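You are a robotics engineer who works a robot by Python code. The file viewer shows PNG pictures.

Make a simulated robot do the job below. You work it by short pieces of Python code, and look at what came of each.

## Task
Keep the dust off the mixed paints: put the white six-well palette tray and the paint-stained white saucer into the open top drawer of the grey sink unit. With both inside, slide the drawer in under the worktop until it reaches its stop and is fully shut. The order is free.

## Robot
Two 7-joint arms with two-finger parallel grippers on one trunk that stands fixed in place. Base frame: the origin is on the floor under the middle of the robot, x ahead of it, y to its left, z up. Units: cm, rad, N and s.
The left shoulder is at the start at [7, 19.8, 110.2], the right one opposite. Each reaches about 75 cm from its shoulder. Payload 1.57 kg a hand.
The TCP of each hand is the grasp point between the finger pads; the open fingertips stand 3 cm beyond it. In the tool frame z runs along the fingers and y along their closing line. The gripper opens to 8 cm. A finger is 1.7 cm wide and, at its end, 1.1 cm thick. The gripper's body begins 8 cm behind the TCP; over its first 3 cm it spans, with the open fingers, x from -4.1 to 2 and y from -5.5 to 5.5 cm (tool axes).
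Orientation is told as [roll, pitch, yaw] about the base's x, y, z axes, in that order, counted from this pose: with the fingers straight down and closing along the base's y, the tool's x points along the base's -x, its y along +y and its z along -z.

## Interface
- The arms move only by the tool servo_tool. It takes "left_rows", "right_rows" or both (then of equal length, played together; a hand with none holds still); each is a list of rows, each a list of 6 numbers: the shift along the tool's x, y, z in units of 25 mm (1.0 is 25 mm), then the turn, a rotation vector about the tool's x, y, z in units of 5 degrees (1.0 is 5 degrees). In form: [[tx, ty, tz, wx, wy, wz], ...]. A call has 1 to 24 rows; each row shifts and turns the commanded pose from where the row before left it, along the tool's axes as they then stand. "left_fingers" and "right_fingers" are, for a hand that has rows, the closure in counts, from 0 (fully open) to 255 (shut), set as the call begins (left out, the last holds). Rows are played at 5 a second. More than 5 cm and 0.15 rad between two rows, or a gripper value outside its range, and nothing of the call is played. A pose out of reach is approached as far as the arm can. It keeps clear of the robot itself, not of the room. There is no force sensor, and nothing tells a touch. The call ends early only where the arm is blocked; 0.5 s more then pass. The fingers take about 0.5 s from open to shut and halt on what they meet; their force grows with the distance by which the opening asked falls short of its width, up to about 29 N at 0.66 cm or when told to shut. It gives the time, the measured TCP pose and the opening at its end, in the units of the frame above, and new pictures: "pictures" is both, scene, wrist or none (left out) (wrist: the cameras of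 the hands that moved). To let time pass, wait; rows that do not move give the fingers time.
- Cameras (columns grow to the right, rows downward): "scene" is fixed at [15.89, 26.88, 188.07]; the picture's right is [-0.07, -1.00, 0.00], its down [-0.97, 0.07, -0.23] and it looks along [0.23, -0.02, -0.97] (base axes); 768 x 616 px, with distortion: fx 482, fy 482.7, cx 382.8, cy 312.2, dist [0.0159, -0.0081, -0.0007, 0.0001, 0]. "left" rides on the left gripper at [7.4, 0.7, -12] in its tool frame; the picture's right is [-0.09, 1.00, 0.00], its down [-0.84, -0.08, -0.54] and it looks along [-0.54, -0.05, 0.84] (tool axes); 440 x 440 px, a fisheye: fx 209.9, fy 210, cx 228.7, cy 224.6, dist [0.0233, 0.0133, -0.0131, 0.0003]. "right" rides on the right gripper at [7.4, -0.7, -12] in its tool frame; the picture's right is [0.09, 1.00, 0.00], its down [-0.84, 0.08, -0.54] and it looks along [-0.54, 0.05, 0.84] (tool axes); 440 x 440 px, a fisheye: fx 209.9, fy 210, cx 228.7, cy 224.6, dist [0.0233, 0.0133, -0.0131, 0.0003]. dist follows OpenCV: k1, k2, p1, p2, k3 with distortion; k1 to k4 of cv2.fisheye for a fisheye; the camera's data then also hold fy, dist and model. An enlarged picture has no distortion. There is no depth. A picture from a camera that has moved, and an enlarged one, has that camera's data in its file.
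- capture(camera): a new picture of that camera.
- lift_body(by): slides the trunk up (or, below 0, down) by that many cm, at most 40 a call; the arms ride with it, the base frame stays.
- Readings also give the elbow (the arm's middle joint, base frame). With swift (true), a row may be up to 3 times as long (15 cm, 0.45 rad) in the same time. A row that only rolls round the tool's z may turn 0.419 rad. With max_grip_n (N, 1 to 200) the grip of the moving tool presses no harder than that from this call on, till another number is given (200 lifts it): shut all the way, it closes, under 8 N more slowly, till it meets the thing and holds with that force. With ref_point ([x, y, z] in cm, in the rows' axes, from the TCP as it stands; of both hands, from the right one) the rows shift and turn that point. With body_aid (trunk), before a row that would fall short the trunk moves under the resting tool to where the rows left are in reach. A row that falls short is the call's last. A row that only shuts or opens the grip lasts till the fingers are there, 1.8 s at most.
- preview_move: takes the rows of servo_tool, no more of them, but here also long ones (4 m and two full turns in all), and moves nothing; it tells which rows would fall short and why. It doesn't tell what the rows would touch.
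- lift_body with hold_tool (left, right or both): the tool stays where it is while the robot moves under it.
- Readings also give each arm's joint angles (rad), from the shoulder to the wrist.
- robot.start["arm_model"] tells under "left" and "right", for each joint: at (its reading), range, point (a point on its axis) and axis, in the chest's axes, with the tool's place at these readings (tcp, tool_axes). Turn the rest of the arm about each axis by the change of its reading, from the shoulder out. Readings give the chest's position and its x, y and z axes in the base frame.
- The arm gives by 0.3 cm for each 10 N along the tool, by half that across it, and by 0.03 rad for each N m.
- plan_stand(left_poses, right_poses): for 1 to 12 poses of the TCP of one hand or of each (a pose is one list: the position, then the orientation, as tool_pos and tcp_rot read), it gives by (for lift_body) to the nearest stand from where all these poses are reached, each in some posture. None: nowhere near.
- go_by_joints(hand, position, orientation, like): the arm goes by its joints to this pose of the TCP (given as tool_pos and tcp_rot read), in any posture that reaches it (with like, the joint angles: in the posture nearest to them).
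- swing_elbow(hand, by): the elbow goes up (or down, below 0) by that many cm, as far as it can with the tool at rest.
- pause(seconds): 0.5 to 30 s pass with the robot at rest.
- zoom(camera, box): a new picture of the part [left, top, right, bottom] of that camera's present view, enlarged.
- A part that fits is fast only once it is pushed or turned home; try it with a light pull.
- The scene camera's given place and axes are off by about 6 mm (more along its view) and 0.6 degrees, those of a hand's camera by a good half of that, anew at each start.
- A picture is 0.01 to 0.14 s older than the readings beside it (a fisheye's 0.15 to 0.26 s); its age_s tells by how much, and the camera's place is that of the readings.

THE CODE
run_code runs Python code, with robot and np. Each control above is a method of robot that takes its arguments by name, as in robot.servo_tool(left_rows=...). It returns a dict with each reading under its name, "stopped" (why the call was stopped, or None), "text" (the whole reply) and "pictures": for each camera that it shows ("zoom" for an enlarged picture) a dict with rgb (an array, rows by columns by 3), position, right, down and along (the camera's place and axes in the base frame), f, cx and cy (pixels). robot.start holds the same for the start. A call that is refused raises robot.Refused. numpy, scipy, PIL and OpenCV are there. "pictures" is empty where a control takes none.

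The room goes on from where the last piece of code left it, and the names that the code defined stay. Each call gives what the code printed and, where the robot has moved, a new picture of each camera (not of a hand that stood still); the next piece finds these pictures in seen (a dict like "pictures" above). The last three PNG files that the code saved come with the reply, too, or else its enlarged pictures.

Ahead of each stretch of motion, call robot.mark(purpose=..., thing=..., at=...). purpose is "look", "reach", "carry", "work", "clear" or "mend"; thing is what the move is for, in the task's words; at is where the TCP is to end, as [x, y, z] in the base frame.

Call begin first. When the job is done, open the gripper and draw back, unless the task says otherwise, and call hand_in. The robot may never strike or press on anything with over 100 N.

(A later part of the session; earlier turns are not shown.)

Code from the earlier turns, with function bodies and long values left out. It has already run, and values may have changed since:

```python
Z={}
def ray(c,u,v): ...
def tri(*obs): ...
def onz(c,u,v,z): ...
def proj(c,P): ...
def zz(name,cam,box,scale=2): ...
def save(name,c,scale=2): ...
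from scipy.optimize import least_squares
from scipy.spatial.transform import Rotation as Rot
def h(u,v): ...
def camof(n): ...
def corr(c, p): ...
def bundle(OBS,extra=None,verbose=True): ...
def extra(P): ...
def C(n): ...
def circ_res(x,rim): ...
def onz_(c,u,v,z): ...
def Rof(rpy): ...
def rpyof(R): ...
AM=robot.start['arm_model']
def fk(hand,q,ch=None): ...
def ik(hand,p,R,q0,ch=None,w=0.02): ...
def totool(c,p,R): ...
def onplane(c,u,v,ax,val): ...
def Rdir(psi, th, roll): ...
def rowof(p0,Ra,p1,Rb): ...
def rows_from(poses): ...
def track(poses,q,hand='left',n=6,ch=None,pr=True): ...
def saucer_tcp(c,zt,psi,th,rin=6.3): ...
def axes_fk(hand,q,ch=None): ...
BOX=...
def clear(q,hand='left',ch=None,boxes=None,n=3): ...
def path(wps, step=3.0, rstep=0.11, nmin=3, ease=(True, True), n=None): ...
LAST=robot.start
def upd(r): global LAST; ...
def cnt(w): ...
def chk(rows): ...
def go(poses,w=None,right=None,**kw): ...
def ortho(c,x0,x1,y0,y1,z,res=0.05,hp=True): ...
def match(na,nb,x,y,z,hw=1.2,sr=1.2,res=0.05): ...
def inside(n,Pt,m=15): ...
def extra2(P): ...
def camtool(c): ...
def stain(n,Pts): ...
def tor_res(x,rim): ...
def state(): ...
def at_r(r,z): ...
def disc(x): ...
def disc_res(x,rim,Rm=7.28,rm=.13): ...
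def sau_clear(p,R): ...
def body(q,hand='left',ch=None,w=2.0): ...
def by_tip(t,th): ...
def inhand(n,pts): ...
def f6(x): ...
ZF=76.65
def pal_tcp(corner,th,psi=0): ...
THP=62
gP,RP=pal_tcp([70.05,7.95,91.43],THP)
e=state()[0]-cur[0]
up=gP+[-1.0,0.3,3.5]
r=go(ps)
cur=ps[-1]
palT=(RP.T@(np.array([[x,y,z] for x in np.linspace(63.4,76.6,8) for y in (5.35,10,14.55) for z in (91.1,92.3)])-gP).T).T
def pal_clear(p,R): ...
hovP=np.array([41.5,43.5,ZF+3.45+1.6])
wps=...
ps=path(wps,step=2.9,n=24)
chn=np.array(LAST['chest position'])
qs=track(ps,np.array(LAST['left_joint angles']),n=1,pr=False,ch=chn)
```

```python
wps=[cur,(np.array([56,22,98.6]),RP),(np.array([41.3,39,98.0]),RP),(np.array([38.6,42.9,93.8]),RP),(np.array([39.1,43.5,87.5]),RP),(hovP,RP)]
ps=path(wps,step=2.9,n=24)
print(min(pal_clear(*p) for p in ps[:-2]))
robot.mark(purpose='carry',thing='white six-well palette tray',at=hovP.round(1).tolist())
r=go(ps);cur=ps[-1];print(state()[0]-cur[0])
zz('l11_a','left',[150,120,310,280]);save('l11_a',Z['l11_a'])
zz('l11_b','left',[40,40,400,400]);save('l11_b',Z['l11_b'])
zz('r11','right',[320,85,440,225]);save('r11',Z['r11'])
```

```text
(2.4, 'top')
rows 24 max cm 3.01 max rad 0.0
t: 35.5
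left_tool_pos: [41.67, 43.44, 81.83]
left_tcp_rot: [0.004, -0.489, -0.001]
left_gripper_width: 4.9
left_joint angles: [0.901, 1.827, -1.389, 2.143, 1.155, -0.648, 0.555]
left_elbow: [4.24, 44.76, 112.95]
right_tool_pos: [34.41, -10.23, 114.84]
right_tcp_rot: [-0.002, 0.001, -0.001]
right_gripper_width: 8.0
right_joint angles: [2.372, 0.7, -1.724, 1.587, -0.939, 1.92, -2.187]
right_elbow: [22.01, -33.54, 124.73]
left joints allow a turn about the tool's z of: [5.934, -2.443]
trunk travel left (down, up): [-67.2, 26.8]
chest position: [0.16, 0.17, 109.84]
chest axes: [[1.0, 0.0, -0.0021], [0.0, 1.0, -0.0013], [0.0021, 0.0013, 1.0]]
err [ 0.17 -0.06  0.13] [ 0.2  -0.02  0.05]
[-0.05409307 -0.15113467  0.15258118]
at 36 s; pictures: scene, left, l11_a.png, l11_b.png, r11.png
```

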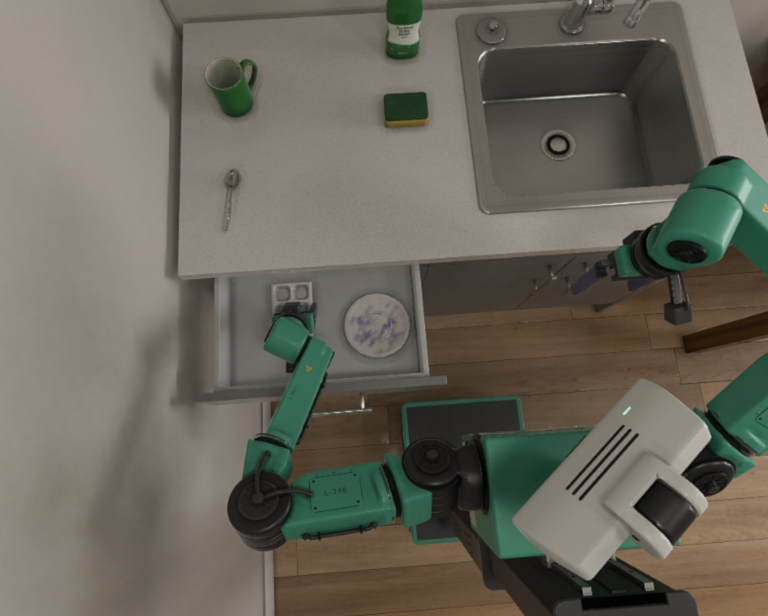

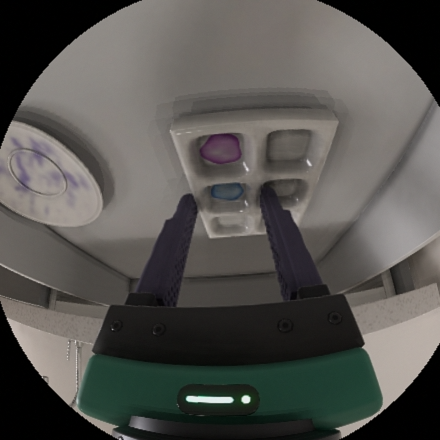

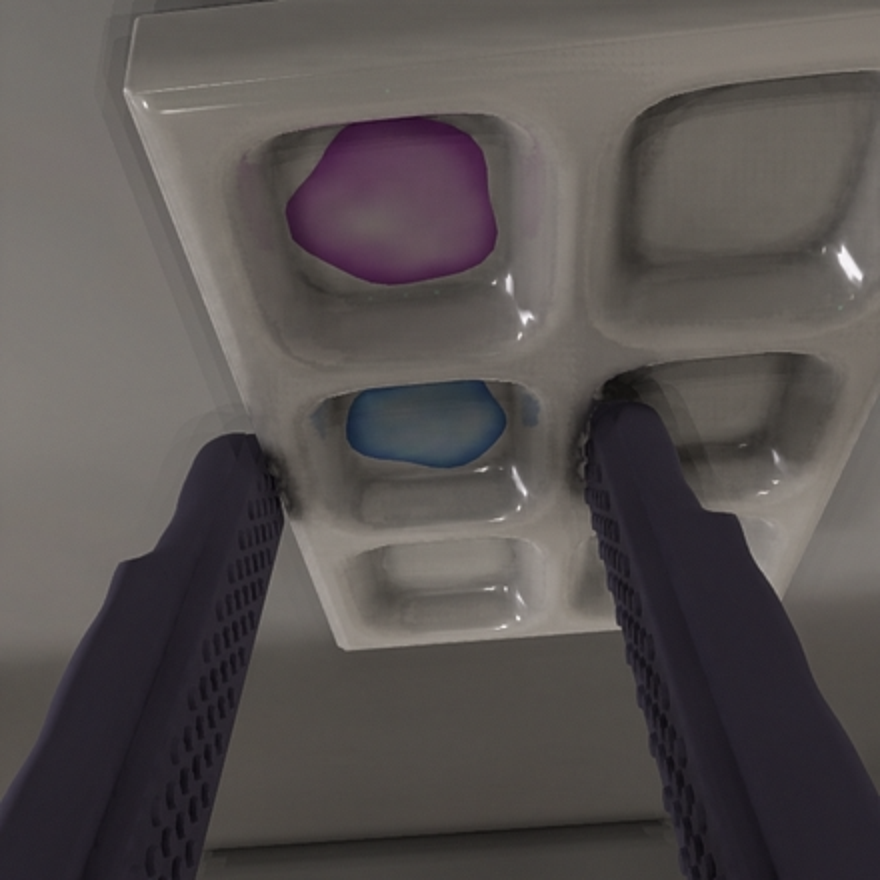

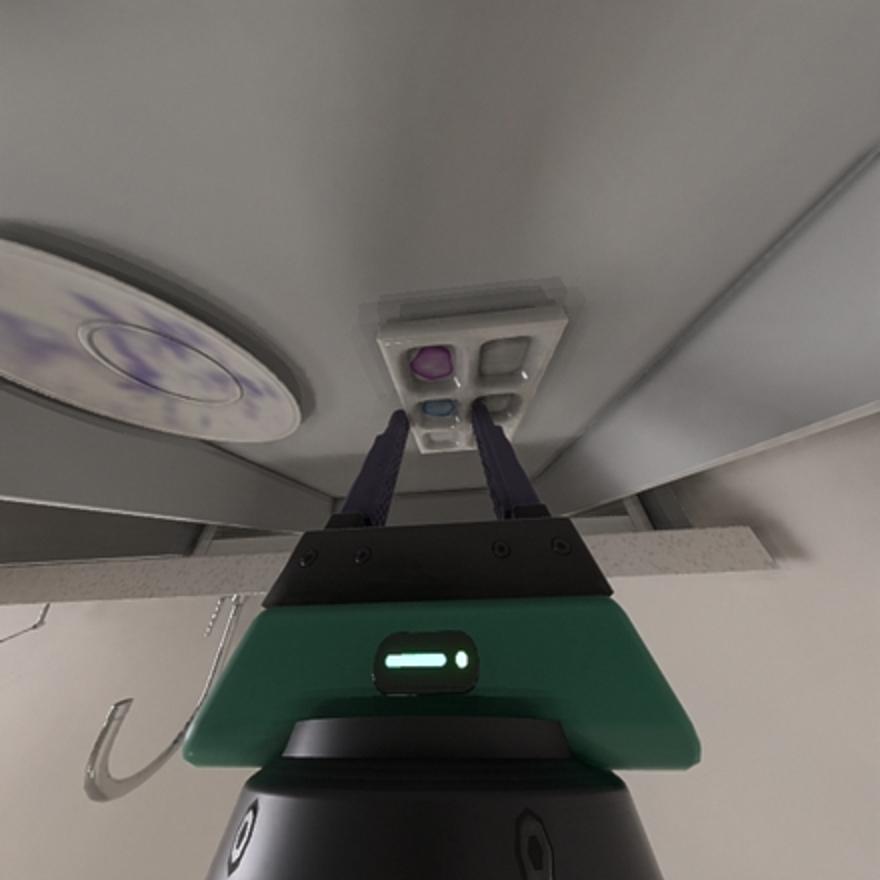

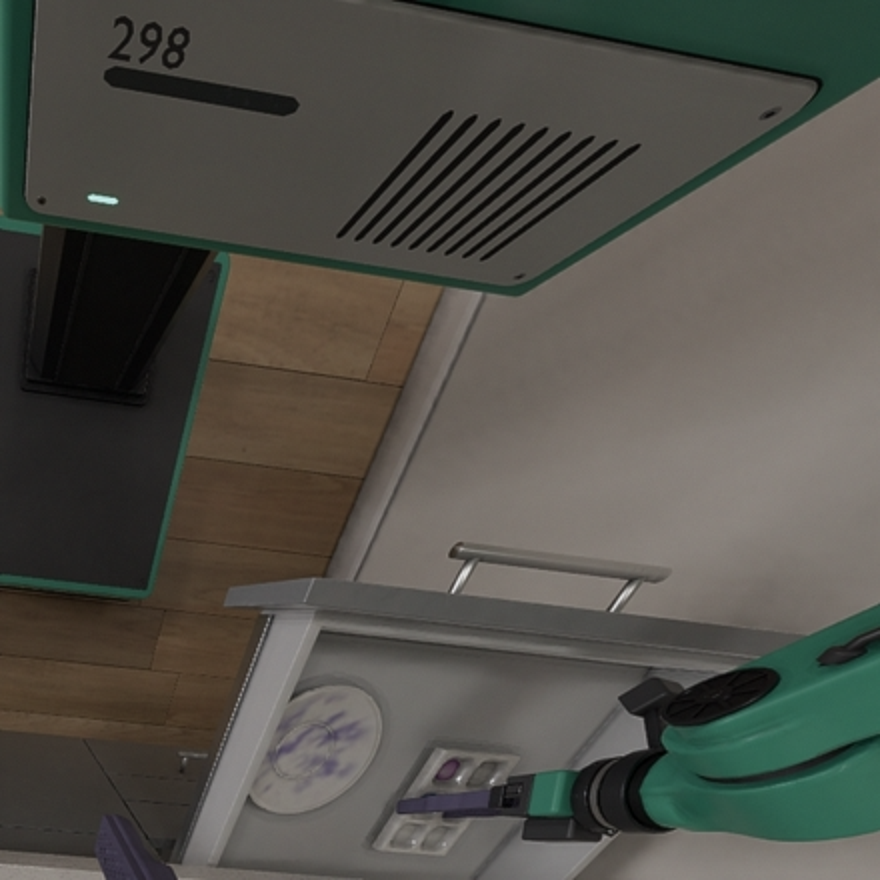

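```python
rim7={'s7_sau':[(215,335),(524,330),(368,182),(372,483),(260,228),(480,228),(480,437),(262,440)],
'l11_b':[h(301,415),h(250,442),h(150,429),h(60,402),h(100,272),h(200,318),h(270,370)]}
s=least_squares(disc_res,[37.6,26.6,78.6,0.0,0.0],args=(rim7,),x_scale=[1,1,1,.1,.1]);print(s.x.round(3),s.fun.round(2),'floor',s.x[2]-1.92)
c=C('l11_b');print('left floor line',[onplane(c,*h(*uv),1,60.62).tolist() for uv in [(870,165),(700,320),(540,475)]])
# palette in hand
obj=np.array([[63.4,5.35,92.2],[76.55,5.35,92.2],[63.4,14.55,92.2],[63.4,5.35,91.1],[63.4,14.55,91.1]])
ob=[('l10_a',h(125,92)),('l10_a',h(339,648)),('l10_b',h(705,305)),('l10_a',h(134,18)),('l10_b',h(683,260))]
pc,Rc=camtool(Z['l10_a']);m=np.array([70,9.95,91.1])
def f(x):
    Pw=gP+np.zeros(3);W=m+x[:3]+Rot.from_rotvec(x[3:]).apply(obj-m);T=(W-gP)@RP
    return np.concatenate([proj(totool(C(n),pc,Rc),t)[0]-uv for t,(n,uv) in zip(T,ob)])
s=least_squares(f,np.zeros(6));print(s.x[:3].round(2),np.degrees(s.x[3:]).round(1),s.fun.round(1))
zz('s11','scene',[400,240,640,330]);save('s11',Z['s11'],1)
zz('l11_c','left',[20,250,130,340]);save('l11_c',Z['l11_c'])
zz('r11_c','right',[230,130,350,230]);save('r11_c',Z['r11_c'])
```

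```text
[3.7452e+01 2.6478e+01 7.9032e+01 1.9000e-02 3.0000e-03] [ 0.07  0.04  0.05  0.01  0.02  0.01  0.01  0.   -0.03 -0.05  0.01  0.01
 -0.03  0.08 -0.05] floor 77.1121198502844
left floor line [[32.36, 60.62, 76.99], [38.4, 60.62, 76.7], [68.04, 60.62, 76.76]]
[ 0.1   0.15 -0.03] [ 0. -0. -0.] [-0.5 -1.7 -0.5 -0.6  0.7 -1.2  0.4  2.2 -0.2  1. ]
at 36 s; pictures: s11.png, l11_c.png, r11_c.png
```

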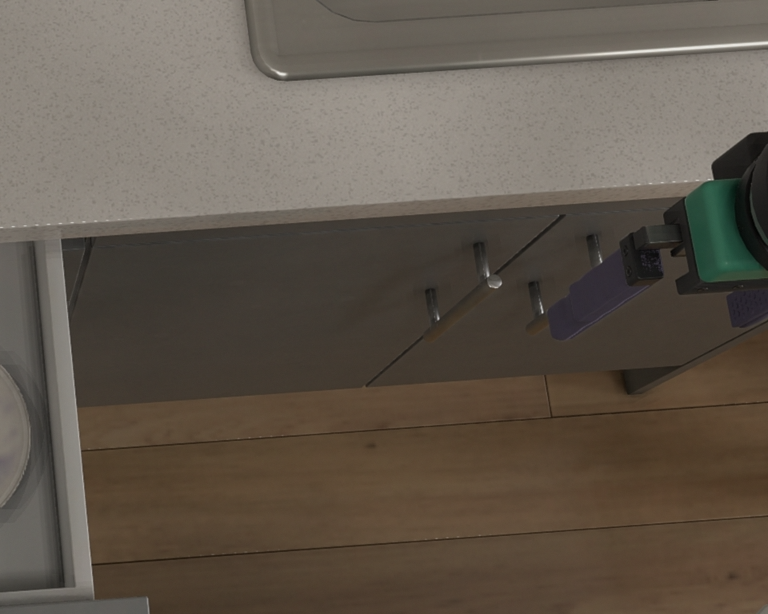

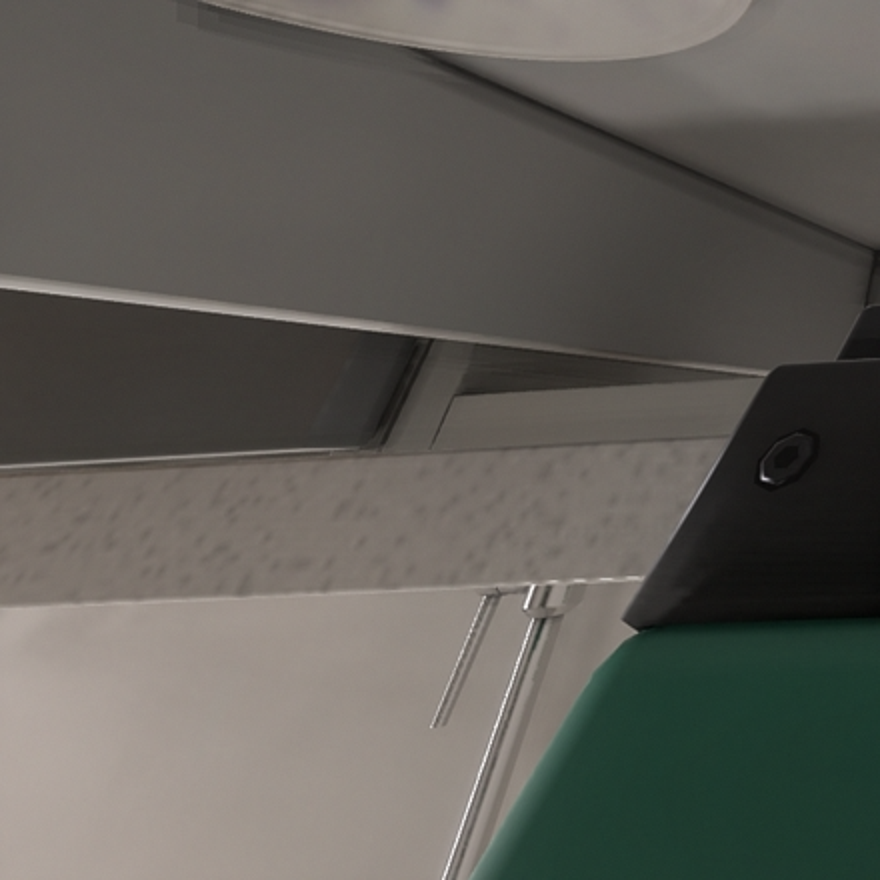

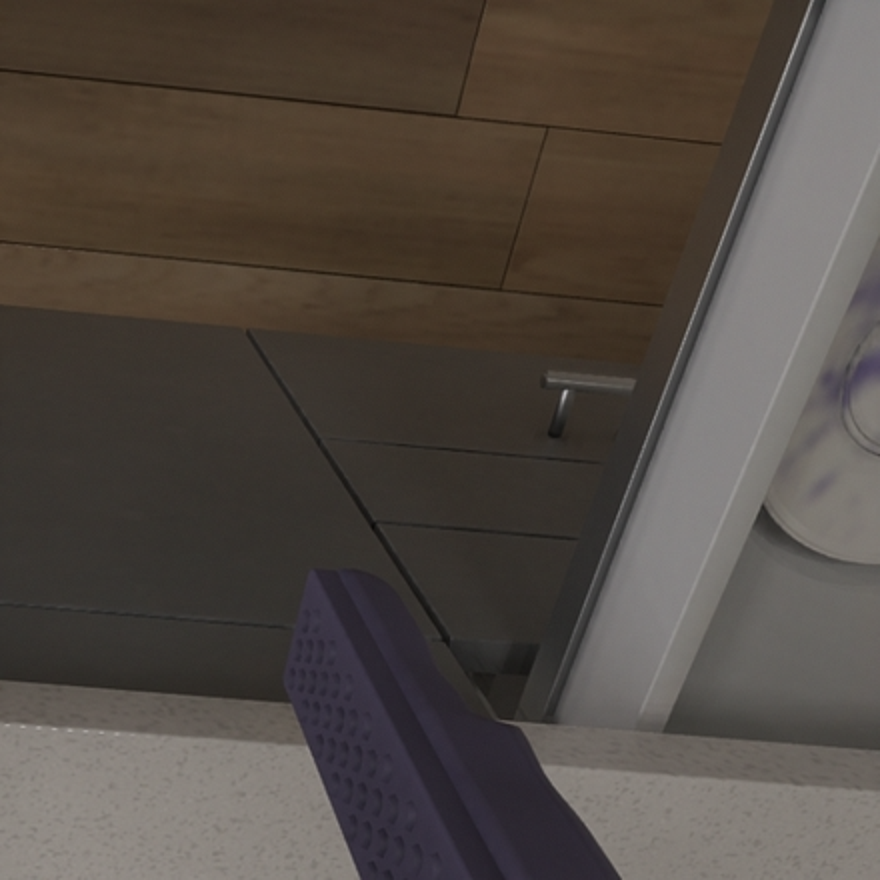

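```python
plP=np.array([41.6,43.5,80.05])
ps=path([cur,(plP,RP)],n=4)
robot.mark(purpose='carry',thing='white six-well palette tray',at=plP.round(1).tolist())
r=go(ps);cur=ps[-1];print(state()[0]-cur[0])
zz('l12_a','left',[150,70,360,280]);save('l12_a',Z['l12_a'])
print('2nd drawer top corner',tri((C('r11_c'),*h(449,641)),(C('s_dr_r2'),296,236)),onplane(C('r11_c'),*h(449,641),1,13.1),onplane(C('s_dr_r2'),296,236,1,13.1))
c=C('l11_c')
print('false front end',onplane(c,*h(362,447),1,12.7),onplane(c,*h(415,338),1,12.7),'carcass',onplane(c,*h(381,450),1,12.7),onplane(c,*h(431,340),1,12.7))
print('worktop edge',onplane(c,*h(300,453),0,48.45),onplane(c,*h(300,594),0,48.45))
zz('r12','right',[140,140,260,215]);save('r12',Z['r12'])
```

```text
rows 4 max cm 0.52 max rad 0.0
t: 36.6
left_tool_pos: [41.63, 43.58, 80.33]
left_tcp_rot: [0.004, -0.489, -0.001]
left_gripper_width: 4.9
left_joint angles: [0.878, 1.798, -1.419, 2.114, 1.103, -0.607, 0.586]
left_elbow: [4.92, 44.93, 112.32]
right_tool_pos: [34.37, -10.26, 114.85]
right_tcp_rot: [-0.002, 0.001, -0.001]
right_gripper_width: 8.0
right_joint angles: [2.372, 0.7, -1.724, 1.587, -0.939, 1.92, -2.187]
right_elbow: [22.01, -33.54, 124.73]
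left joints allow a turn about the tool's z of: [3.665, -2.443]
trunk travel left (down, up): [-67.2, 26.8]
chest position: [0.13, 0.14, 109.85]
chest axes: [[1.0, 0.0, -0.0018], [0.0, 1.0, -0.001], [0.0018, 0.001, 1.0]]
err [0.03 0.08 0.28] [ 0.2  -0.02  0.05]
[ 0.02769532 -0.07278678  0.22991437]
2nd drawer top corner (array([52.66, 13.18, 72.72]), [0.15, 0.15]) [52.76 13.1  72.85] [52.83 13.1  71.73]
false front end [53.97 12.7  87.62] [53.97 12.7  84.21] carcass [54.57 12.7  87.71] [54.51 12.7  84.21]
worktop edge [48.45 18.03 87.98] [48.45 19.95 91.  ]
at 37 s; pictures: scene, left, l12_a.png, r12.png
```

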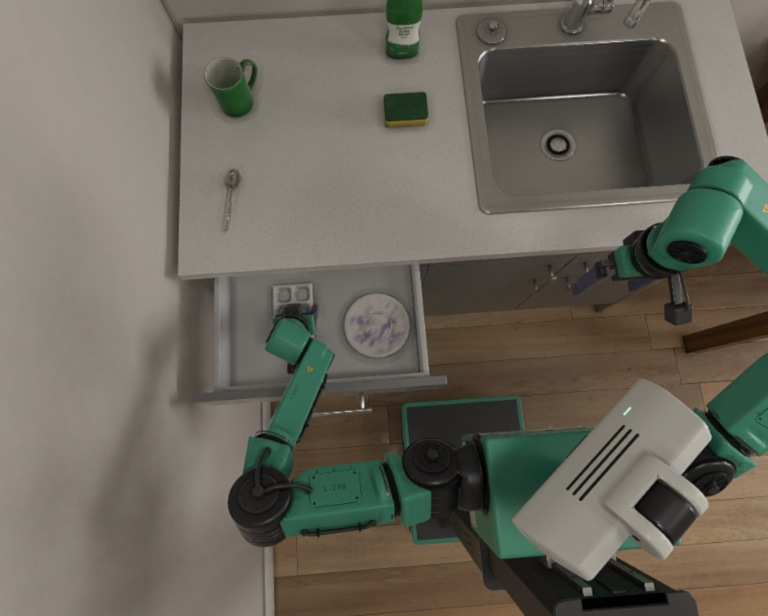

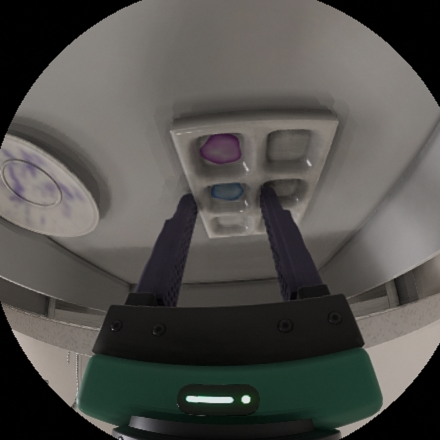

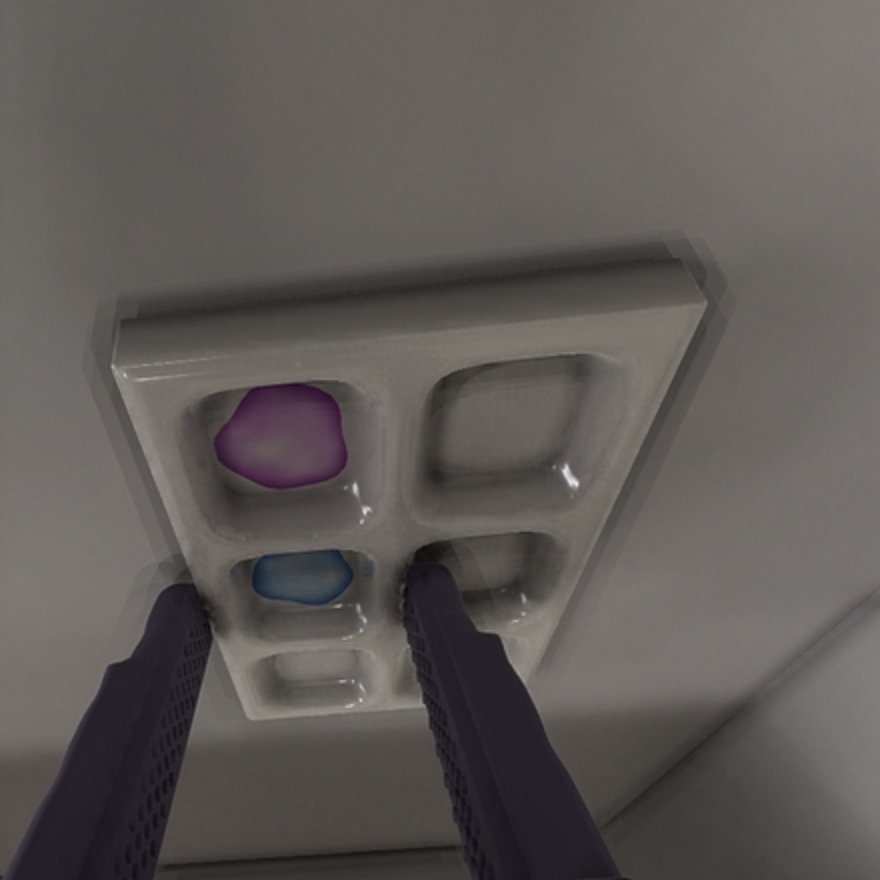

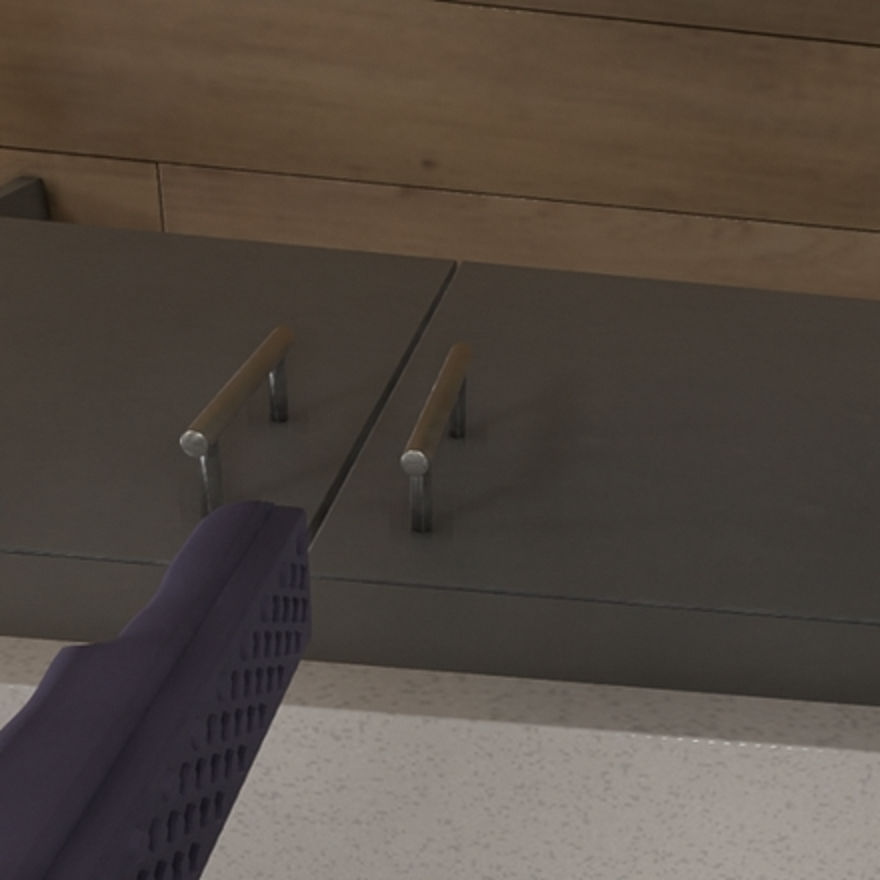

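```python
bT=np.array([-1.47,0,1.5])
def by_bar(x,y,z,th): R=Rdir(0,th,0);return (np.array([x,y,z])-R@bT,R)
YB=41.5;ZB=80.5
outw=[cur,(plP+[-0.3,0,3.0],RP),(np.array([36.5,43.5,89.5]),Rdir(0,64,0)),(np.array([25,43.3,93.3]),Rdir(0,70,0)),by_bar(16.8,42.5,87.5,74),by_bar(16.3,YB,82.5,72),by_bar(17.3,YB,ZB,70)]
ps=path(outw,step=2.4)
chn=np.array(LAST['chest position'])
qs=track(ps,np.array(LAST['left_joint angles']),n=1,pr=False,ch=chn)
def fing_clear(p,R,w=6.4,boxes=None):
    Pts=p+np.array([[x,y,z] for x in (-.85,.85) for y in (-w/2-1.1,0,w/2+1.1) for z in (3,2,1,0,-2,-4,-6)])@R.T
    return min((round(float(np.linalg.norm(np.maximum(0,np.maximum(np.array(lo)-Pts,Pts-np.array(hi))),axis=1).min()),1),k) for k,(lo,hi) in (boxes or BOX).items())
BOX['handle']=([18.0,28.9,79.85],[19.25,49.1,81.1])
for (p,R),q in zip(ps[1:],qs): print(p.round(1),q.round(2),fing_clear(p,R),clear(q,n=1,ch=chn))
print(robot.preview_move(left_rows=rows_from(ps))['text'])
push=path([outw[-1],by_bar(47.3,YB,ZB,55)],step=2.0)
qq=track(push,qs[-1],n=1,pr=False,ch=chn)
for (p,R),q in list(zip(push[1:],qq))[::3]+[(push[-1],qq[-1])]: print(p.round(1),q.round(2),clear(q,n=2,ch=chn,boxes={k:BOX[k] for k in ('top','wall')}))
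print(robot.preview_move(left_rows=rows_from(outw+[by_bar(30,YB,ZB,64),by_bar(49.2,YB,ZB,55)]))['text'])
```

```text
[41.6 43.5 80.9] [ 0.89  1.8  -1.4   2.11  1.14 -0.62  0.56] (1.2, 'floor') [(('cam', 'front'), 2.1)]
[41.4 43.5 82.6] [ 0.91  1.84 -1.37  2.14  1.2  -0.66  0.52] (2.9, 'floor') [(('cam', 'front'), 2.7)]
[40.7 43.5 84.7] [ 0.93  1.89 -1.33  2.19  1.28 -0.71  0.48] (5.0, 'floor') [(('cam', 'front'), 3.8)]
[39.4 43.5 86.8] [ 0.96  1.97 -1.29  2.25  1.36 -0.76  0.43] (7.1, 'floor') [(('cam', 'front'), 5.1)]
[37.7 43.5 88.6] [ 0.99  2.05 -1.26  2.31  1.44 -0.8   0.38] (8.4, 'saucer') [(('cam', 'front'), 6.7)]
[36.  43.5 89.8] [ 1.02  2.13 -1.25  2.35  1.51 -0.83  0.34] (9.5, 'saucer') [(('cam', 'front'), 8.1)]
[34.  43.5 90.9] [ 1.04  2.21 -1.23  2.4   1.58 -0.86  0.29] (9.5, 'front') [(('cam', 'front'), 9.4)]
[31.8 43.5 91.8] [ 1.08  2.29 -1.22  2.45  1.66 -0.9   0.23] (7.8, 'front') [(('cam', 'front'), 10.9)]
[29.4 43.4 92.6] [ 1.11  2.38 -1.22  2.49  1.73 -0.94  0.17] (5.9, 'front') [(('body', 'front'), 11.6)]
[27.1 43.4 93.1] [ 0.83  2.57 -1.06  2.51  1.98 -0.76  0.01] (4.0, 'front') [(('body', 'front'), 12.2)]
[24.9 43.3 93.3] [ 1.02  2.57 -1.15  2.51  1.95 -0.93 -0.03] (2.8, 'front') [(('body', 'front'), 12.6)]
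[22.5 43.2 93. ] [ 1.29  2.57 -1.28  2.51  1.88 -1.15 -0.06] (2.3, 'front') [(('body', 'front'), 12.8)]
[19.8 43.1 92.2] [ 1.83  2.57 -1.53  2.51  1.67 -1.59 -0.05] (2.2, 'front') [(('body', 'front'), 13.0)]
[17.4 42.9 91. ] [ 1.81  2.57 -1.55  2.51  1.66 -1.64 -0.05] (3.5, 'front') [(('body', 'front'), 12.1)]
[15.6 42.7 89.6] [ 1.65  2.57 -1.55  2.51  1.67 -1.53 -0.06] (5.2, 'front') [(('body', 'front'), 10.3)]
[14.9 42.4 88.2] [ 1.38  2.57 -1.54  2.51  1.7  -1.28 -0.09] (4.6, 'handle') [(('body', 'front'), 8.0)]
[14.6 41.9 85.9] [ 0.8   2.57 -1.5   2.51  1.86 -0.67 -0.22] (2.8, 'handle') [(('body', 'front'), 4.7)]
[14.4 41.5 83.5] [ 0.25  2.57 -1.37  2.49  2.86 -0.11 -1.12] (1.8, 'handle') [(('body', 'front'), 6.3)]
[15.  41.5 82. ] [ 0.25  2.57 -1.38  2.51  2.86 -0.06 -1.13] (1.3, 'handle') [(('body', 'front'), 6.3)]
[15.4 41.5 81.4] [ 0.27  2.57 -1.38  2.51  2.86 -0.06 -1.13] (1.1, 'handle') [(('body', 'front'), 6.2)]
left hand would fall short: row 13, 14, 15, 16, 17, 18 (row 13: joint 2 at its end (1 is at the shoulder); short by 1.9 cm and 0.017 rad; another posture of the arm reaches the last pose; with body_aid the robot looks for a place from which the rows are in reach)
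[16.1 41.5 81.4] [ 0.26  2.57 -1.36  2.51  2.86 -0.06 -1.11] [(('body', 'wall'), 22.7), (('wrist', 'wall'), 23.1)]
[21.5 41.5 81.3] [ 0.11  2.51 -1.11  2.5   2.86  0.05 -0.93] [(('body', 'wall'), 23.2), (('wrist', 'wall'), 23.4)]
[27.5 41.5 81.2] [-0.07  2.47 -0.87  2.42  2.86  0.11 -0.76] [(('body', 'top'), 20.7), (('hand', 'top'), 22.6)]
[33.4 41.5 81.1] [-0.25  2.45 -0.64  2.3   2.86  0.14 -0.63] [(('body', 'top'), 15.2), (('hand', 'top'), 17.3)]
[39.3 41.5 81. ] [-0.44  2.45 -0.44  2.15  2.86  0.15 -0.52] [(('body', 'top'), 9.8), (('hand', 'top'), 12.0)]
[44.6 41.5 80.9] [-0.6   2.46 -0.28  1.99  2.86  0.14 -0.45] [(('body', 'top'), 4.8), (('hand', 'top'), 7.2)]
[45.2 41.5 80.9] [-0.61  2.46 -0.26  1.97  2.86  0.14 -0.45] [(('body', 'top'), 4.3), (('hand', 'top'), 6.7)]
left hand would fall short: row 4, 5, 6, 7, 8 (row 4: joint 2 at its end (1 is at the shoulder); short by 8.0 cm and 0.052 rad; another posture of the arm reaches the last pose; with body_aid the robot looks for a place from which the rows are in reach)
at 37 s; pictures: scene
```

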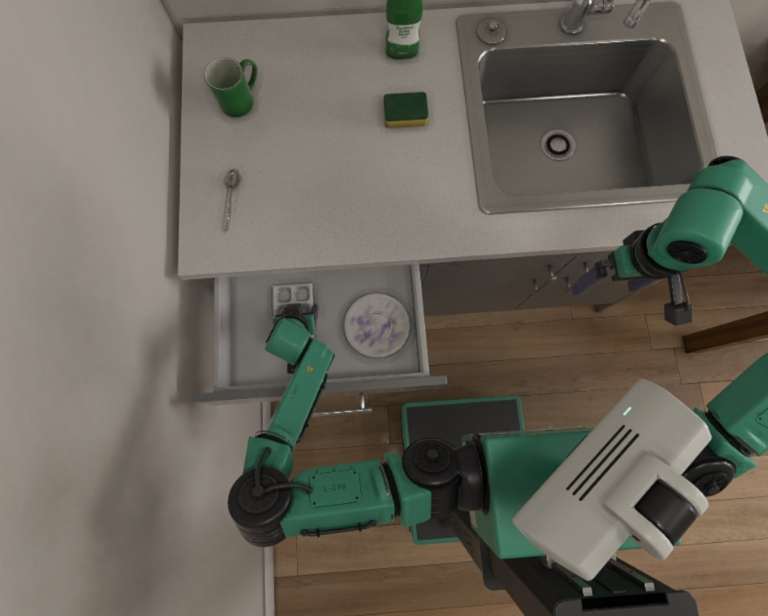

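```python
def Rl(th,lean): return Rot.from_euler('x',-lean,degrees=True).as_matrix()@Rdir(0,th,0)
def by_bar(x,y,z,th,lean=0): R=Rl(th,lean);return (np.array([x,y,z])-R@bT,R)
rg=np.array(AM['left']['range'])
for YB,th,lean in [(42,80,0),(42,90,0),(42,80,15),(42,80,25),(42,72,25),(40,80,25),(40,85,20),(44,80,20)]:
    outw=[cur,(plP+[-0.3,0,3.0],RP),(np.array([36.5,43.7,89.5]),Rl(66,lean*.3)),(np.array([25,YB+1.5,93.6]),Rl(th-3,lean*.8)),by_bar(16.8,YB+.5,88.5,th,lean),by_bar(16.3,YB,82.5,th,lean),by_bar(17.3,YB,ZB,th,lean)]
    ps=path(outw,step=2.4)
    qs=track(ps,np.array(LAST['left_joint angles']),n=1,pr=False,ch=chn)
    push=path([outw[-1],by_bar(48.8,YB,ZB,57,lean)],step=2.0);qq=track(push,qs[-1],n=1,pr=False,ch=chn)
    Q=np.array(qs+qq)
    print(YB,th,lean,'margin',np.minimum(Q-rg[:,0],rg[:,1]-Q).min(0).round(2),'min|q6|',np.abs(Q[:,5]).min().round(2),clear(Q[-1],n=1,ch=chn,boxes={k:BOX[k] for k in ('top','wall')}),min(clear(q,n=1,ch=chn,boxes={'wall':BOX['wall']})[0][1] for q in Q))
    print('   ',robot.preview_move(left_rows=rows_from(outw+[push[len(push)//2],push[-1]]))['text'][:130])
```

```text
42 80 0 margin [0.49 0.   1.02 0.   0.   0.28 2.06] min|q6| 0.0 [(('body', 'top'), 2.5)] 15.7
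    left hand would fall short: row 4, 5, 6, 7, 8 (row 4: joint 2 at its end (1 is at the shoulder); short by 4.6 cm and 0.017 rad; an
42 90 0 margin [1.03 0.   1.16 0.   0.76 0.65 2.14] min|q6| 0.07 [(('body', 'top'), 2.5)] 15.7
    left hand would fall short: row 4, 5 (row 4: joint 2 at its end (1 is at the shoulder); short by 0.5 cm and 0.0 rad; another postu
42 80 15 margin [0.76 0.   1.06 0.11 0.29 0.3  2.24] min|q6| 0.29 [(('body', 'top'), 2.5)] 15.6
    left hand would fall short: row 4, 5, 6 (row 4: joint 2 at its end (1 is at the shoulder); short by 4.2 cm and 0.017 rad; another 
42 80 25 margin [1.64 0.   0.95 0.27 0.47 0.58 2.42] min|q6| 0.62 [(('body', 'top'), 2.5)] 12.8
    every row is in reach
42 72 25 margin [1.29 0.   1.05 0.23 0.   0.48 1.94] min|q6| 0.53 [(('body', 'top'), 2.5)] 12.0
    left hand would fall short: row 4, 5, 6 (row 4: joint 2 at its end (1 is at the shoulder); short by 6.1 cm and 0.052 rad; another 
40 80 25 margin [1.36 0.   1.1  0.17 0.21 0.41 2.21] min|q6| 0.52 [(('body', 'top'), 2.5)] 14.3
    left hand would fall short: row 4, 5 (row 4: joint 2 at its end (1 is at the shoulder); short by 3.5 cm and 0.035 rad; another pos
40 85 20 margin [1.4  0.   1.   0.11 0.68 0.4  2.45] min|q6| 0.55 [(('body', 'top'), 2.5)] 15.2
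    left hand would fall short: row 4, 5 (row 4: joint 2 at its end (1 is at the shoulder); short by 1.9 cm and 0.017 rad; another pos
44 80 20 margin [1.48 0.   0.9  0.25 0.66 0.49 2.45] min|q6| 0.62 [(('body', 'top'), 2.5)] 12.6
    every row is in reach
at 37 s; pictures: scene
```

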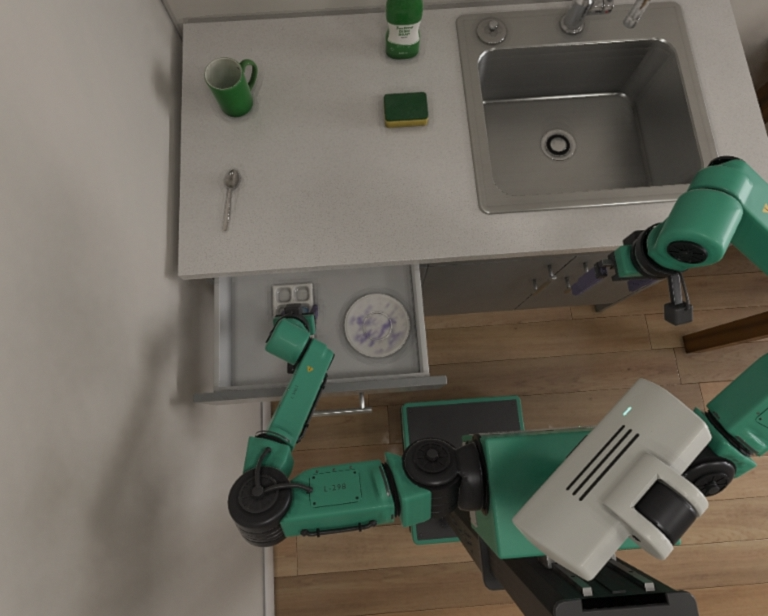

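```python
bT=np.array([-1.47,0,1.2]);YB=43;THB=82;LEAN=25
o1=(np.array([37.5,43.7,88.5]),Rl(66,6))
ps=path([cur,(plP+[-0.3,0,2.8],RP),o1],step=1.8)
robot.mark(purpose='clear',thing='white six-well palette tray',at=o1[0].round(1).tolist())
r=robot.servo_tool(left_rows=[[0]*6],left_fingers=cnt(6.4));upd(r);print(r['left_gripper_width'],r['left_tool_pos'],r['t'])
if r['left_gripper_width']>5.9:
    r=go(ps);cur=ps[-1]
w2=[cur,(np.array([26,YB+1.3,93.8]),Rl(THB-5,LEAN*.75)),by_bar(16.9,YB+.4,89.0,THB,LEAN),by_bar(16.4,YB,82.8,THB,LEAN),by_bar(17.4,YB,ZB,THB,LEAN)]
ps2=path(w2,step=2.4)
qs=track(ps2,np.array(LAST['left_joint angles']),n=1,pr=False,ch=chn)
for (p,R),q in zip(ps2[1:],qs): print(p.round(1),q.round(2),fing_clear(p,R,w=0.2),clear(q,n=1,ch=chn))
print(robot.preview_move(left_rows=rows_from(ps2))['text'])
```

```text
6.4 [41.59, 43.36, 80.35] 37.2
rows 8 max cm 1.66 max rad 0.038
t: 39.9
left_tool_pos: [37.51, 43.7, 88.65]
left_tcp_rot: [-0.111, -0.418, 0.047]
left_gripper_width: 6.4
left_joint angles: [1.03, 2.028, -1.234, 2.227, 1.656, -0.88, 0.253]
left_elbow: [0.01, 43.24, 115.18]
right_tool_pos: [34.31, -10.2, 114.92]
right_tcp_rot: [-0.002, 0.001, -0.001]
right_gripper_width: 8.0
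right_joint angles: [2.375, 0.696, -1.723, 1.578, -0.937, 1.925, -2.19]
right_elbow: [21.64, -33.87, 124.52]
left joints allow a turn about the tool's z of: [3.142, -2.793]
trunk travel left (down, up): [-67.2, 26.8]
chest position: [0.18, 0.1, 109.64]
chest axes: [[1.0, 0.0, -0.0016], [0.0, 1.0, -0.001], [0.0016, 0.001, 1.0]]
err [0.01 0.   0.15] [ 0.19 -0.08  0.11]
[36.8 43.8 89.1] [ 1.05  2.04 -1.23  2.21  1.72 -0.91  0.21] (9.3, 'floor') [(('cam', 'front'), 7.8)]
[35.2 43.9 90.4] [ 1.08  2.08 -1.21  2.2   1.83 -0.99  0.14] (10.4, 'front') [(('cam', 'front'), 9.4)]
[33.1 44.1 91.8] [ 1.12  2.13 -1.19  2.19  1.94 -1.09  0.07] (8.9, 'front') [(('body', 'front'), 10.7)]
[31.  44.2 92.8] [ 1.15  2.18 -1.17  2.17  2.03 -1.18  0.01] (7.1, 'front') [(('body', 'front'), 11.0)]
[28.9 44.3 93.5] [ 1.18  2.22 -1.17  2.16  2.1  -1.25 -0.04] (5.3, 'front') [(('body', 'front'), 11.2)]
[26.7 44.3 93.8] [ 1.19  2.27 -1.19  2.16  2.16 -1.3  -0.09] (3.8, 'front') [(('body', 'front'), 11.4)]
[24.4 44.3 93.7] [ 1.21  2.33 -1.21  2.17  2.2  -1.35 -0.14] (2.8, 'front') [(('body', 'front'), 11.3)]
[21.7 44.2 93.2] [ 1.22  2.4  -1.25  2.18  2.23 -1.38 -0.21] (2.6, 'front') [(('body', 'front'), 11.3)]
[19.  44.1 92.4] [ 1.23  2.47 -1.31  2.19  2.25 -1.41 -0.28] (2.8, 'front') [(('body', 'front'), 10.5)]
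[16.7 44.  91.4] [ 1.24  2.52 -1.37  2.2   2.25 -1.42 -0.35] (4.6, 'front') [(('body', 'front'), 9.7)]
[15.4 43.8 90.2] [ 1.24  2.54 -1.42  2.21  2.23 -1.41 -0.39] (5.8, 'front') [(('body', 'front'), 8.9)]
[15.1 43.7 88.5] [ 1.24  2.54 -1.48  2.22  2.2  -1.36 -0.41] (4.7, 'handle') [(('body', 'front'), 7.7)]
[14.8 43.5 86. ] [ 1.24  2.52 -1.57  2.22  2.15 -1.29 -0.43] (2.6, 'handle') [(('body', 'front'), 6.0)]
[14.8 43.4 83.5] [ 1.24  2.48 -1.66  2.21  2.1  -1.22 -0.44] (2.0, 'handle') [(('body', 'front'), 4.9)]
[15.4 43.4 82. ] [ 1.24  2.43 -1.7   2.19  2.08 -1.17 -0.44] (1.3, 'handle') [(('body', 'front'), 4.1)]
[15.8 43.4 81.4] [ 1.25  2.41 -1.72  2.18  2.07 -1.15 -0.43] (1.1, 'handle') [(('body', 'front'), 3.7)]
every row is in reach
at 40 s; pictures: scene, left
```

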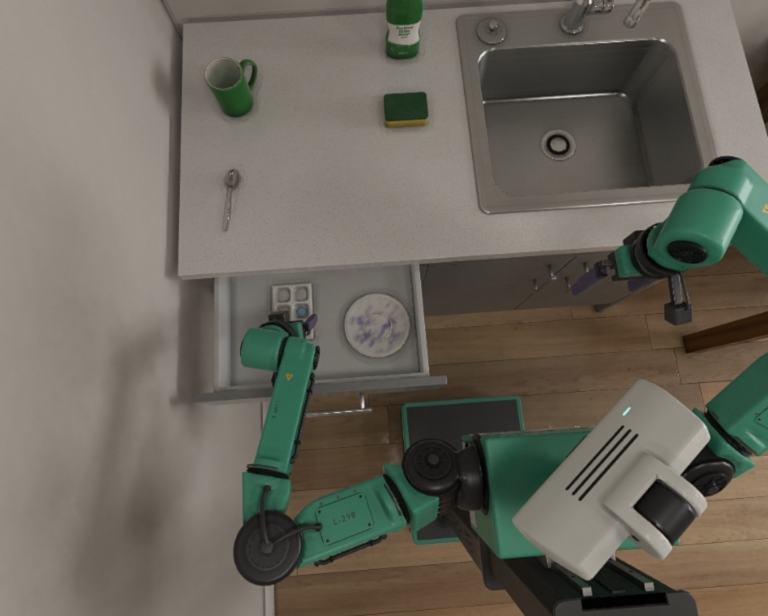

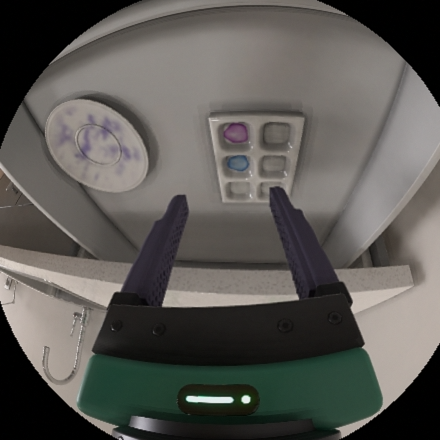

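```python
robot.mark(purpose='reach',thing='top drawer',at=ps2[-1][0].round(1).tolist())
r=go(ps2,w=0.3);cur=ps2[-1];print(state()[0]-cur[0])
zz('l13','left',[130,110,330,310]);save('l13',Z['l13'])
zz('s13','scene',[200,255,450,455]);save('s13',Z['s13'],1)
zz('r13','right',[370,85,440,155]);save('r13',Z['r13'])
```

```text
rows 16 max cm 2.85 max rad 0.061
t: 43.6
left_tool_pos: [15.9, 43.38, 81.39]
left_tcp_rot: [-0.438, -0.124, 0.057]
left_gripper_width: 0.28
left_joint angles: [1.23, 2.421, -1.707, 2.189, 2.075, -1.147, -0.433]
left_elbow: [-8.92, 38.49, 114.89]
right_tool_pos: [34.31, -10.21, 114.92]
right_tcp_rot: [-0.002, 0.001, -0.001]
right_gripper_width: 8.0
right_joint angles: [2.372, 0.696, -1.724, 1.58, -0.939, 1.922, -2.19]
right_elbow: [21.75, -33.86, 124.35]
left joints allow a turn about the tool's z of: [2.618, -3.84]
trunk travel left (down, up): [-67.2, 26.8]
chest position: [0.12, 0.15, 109.71]
chest axes: [[1.0, 0.0, -0.001], [0.0, 1.0, -0.0009], [0.001, 0.0009, 1.0]]
err [ 0.12 -0.04 -0.  ] [ 0.11  0.15 -0.12]
[ 0.00916063 -0.12815541  0.01784964]
at 44 s; pictures: scene, left, l13.png, s13.png, r13.png
```

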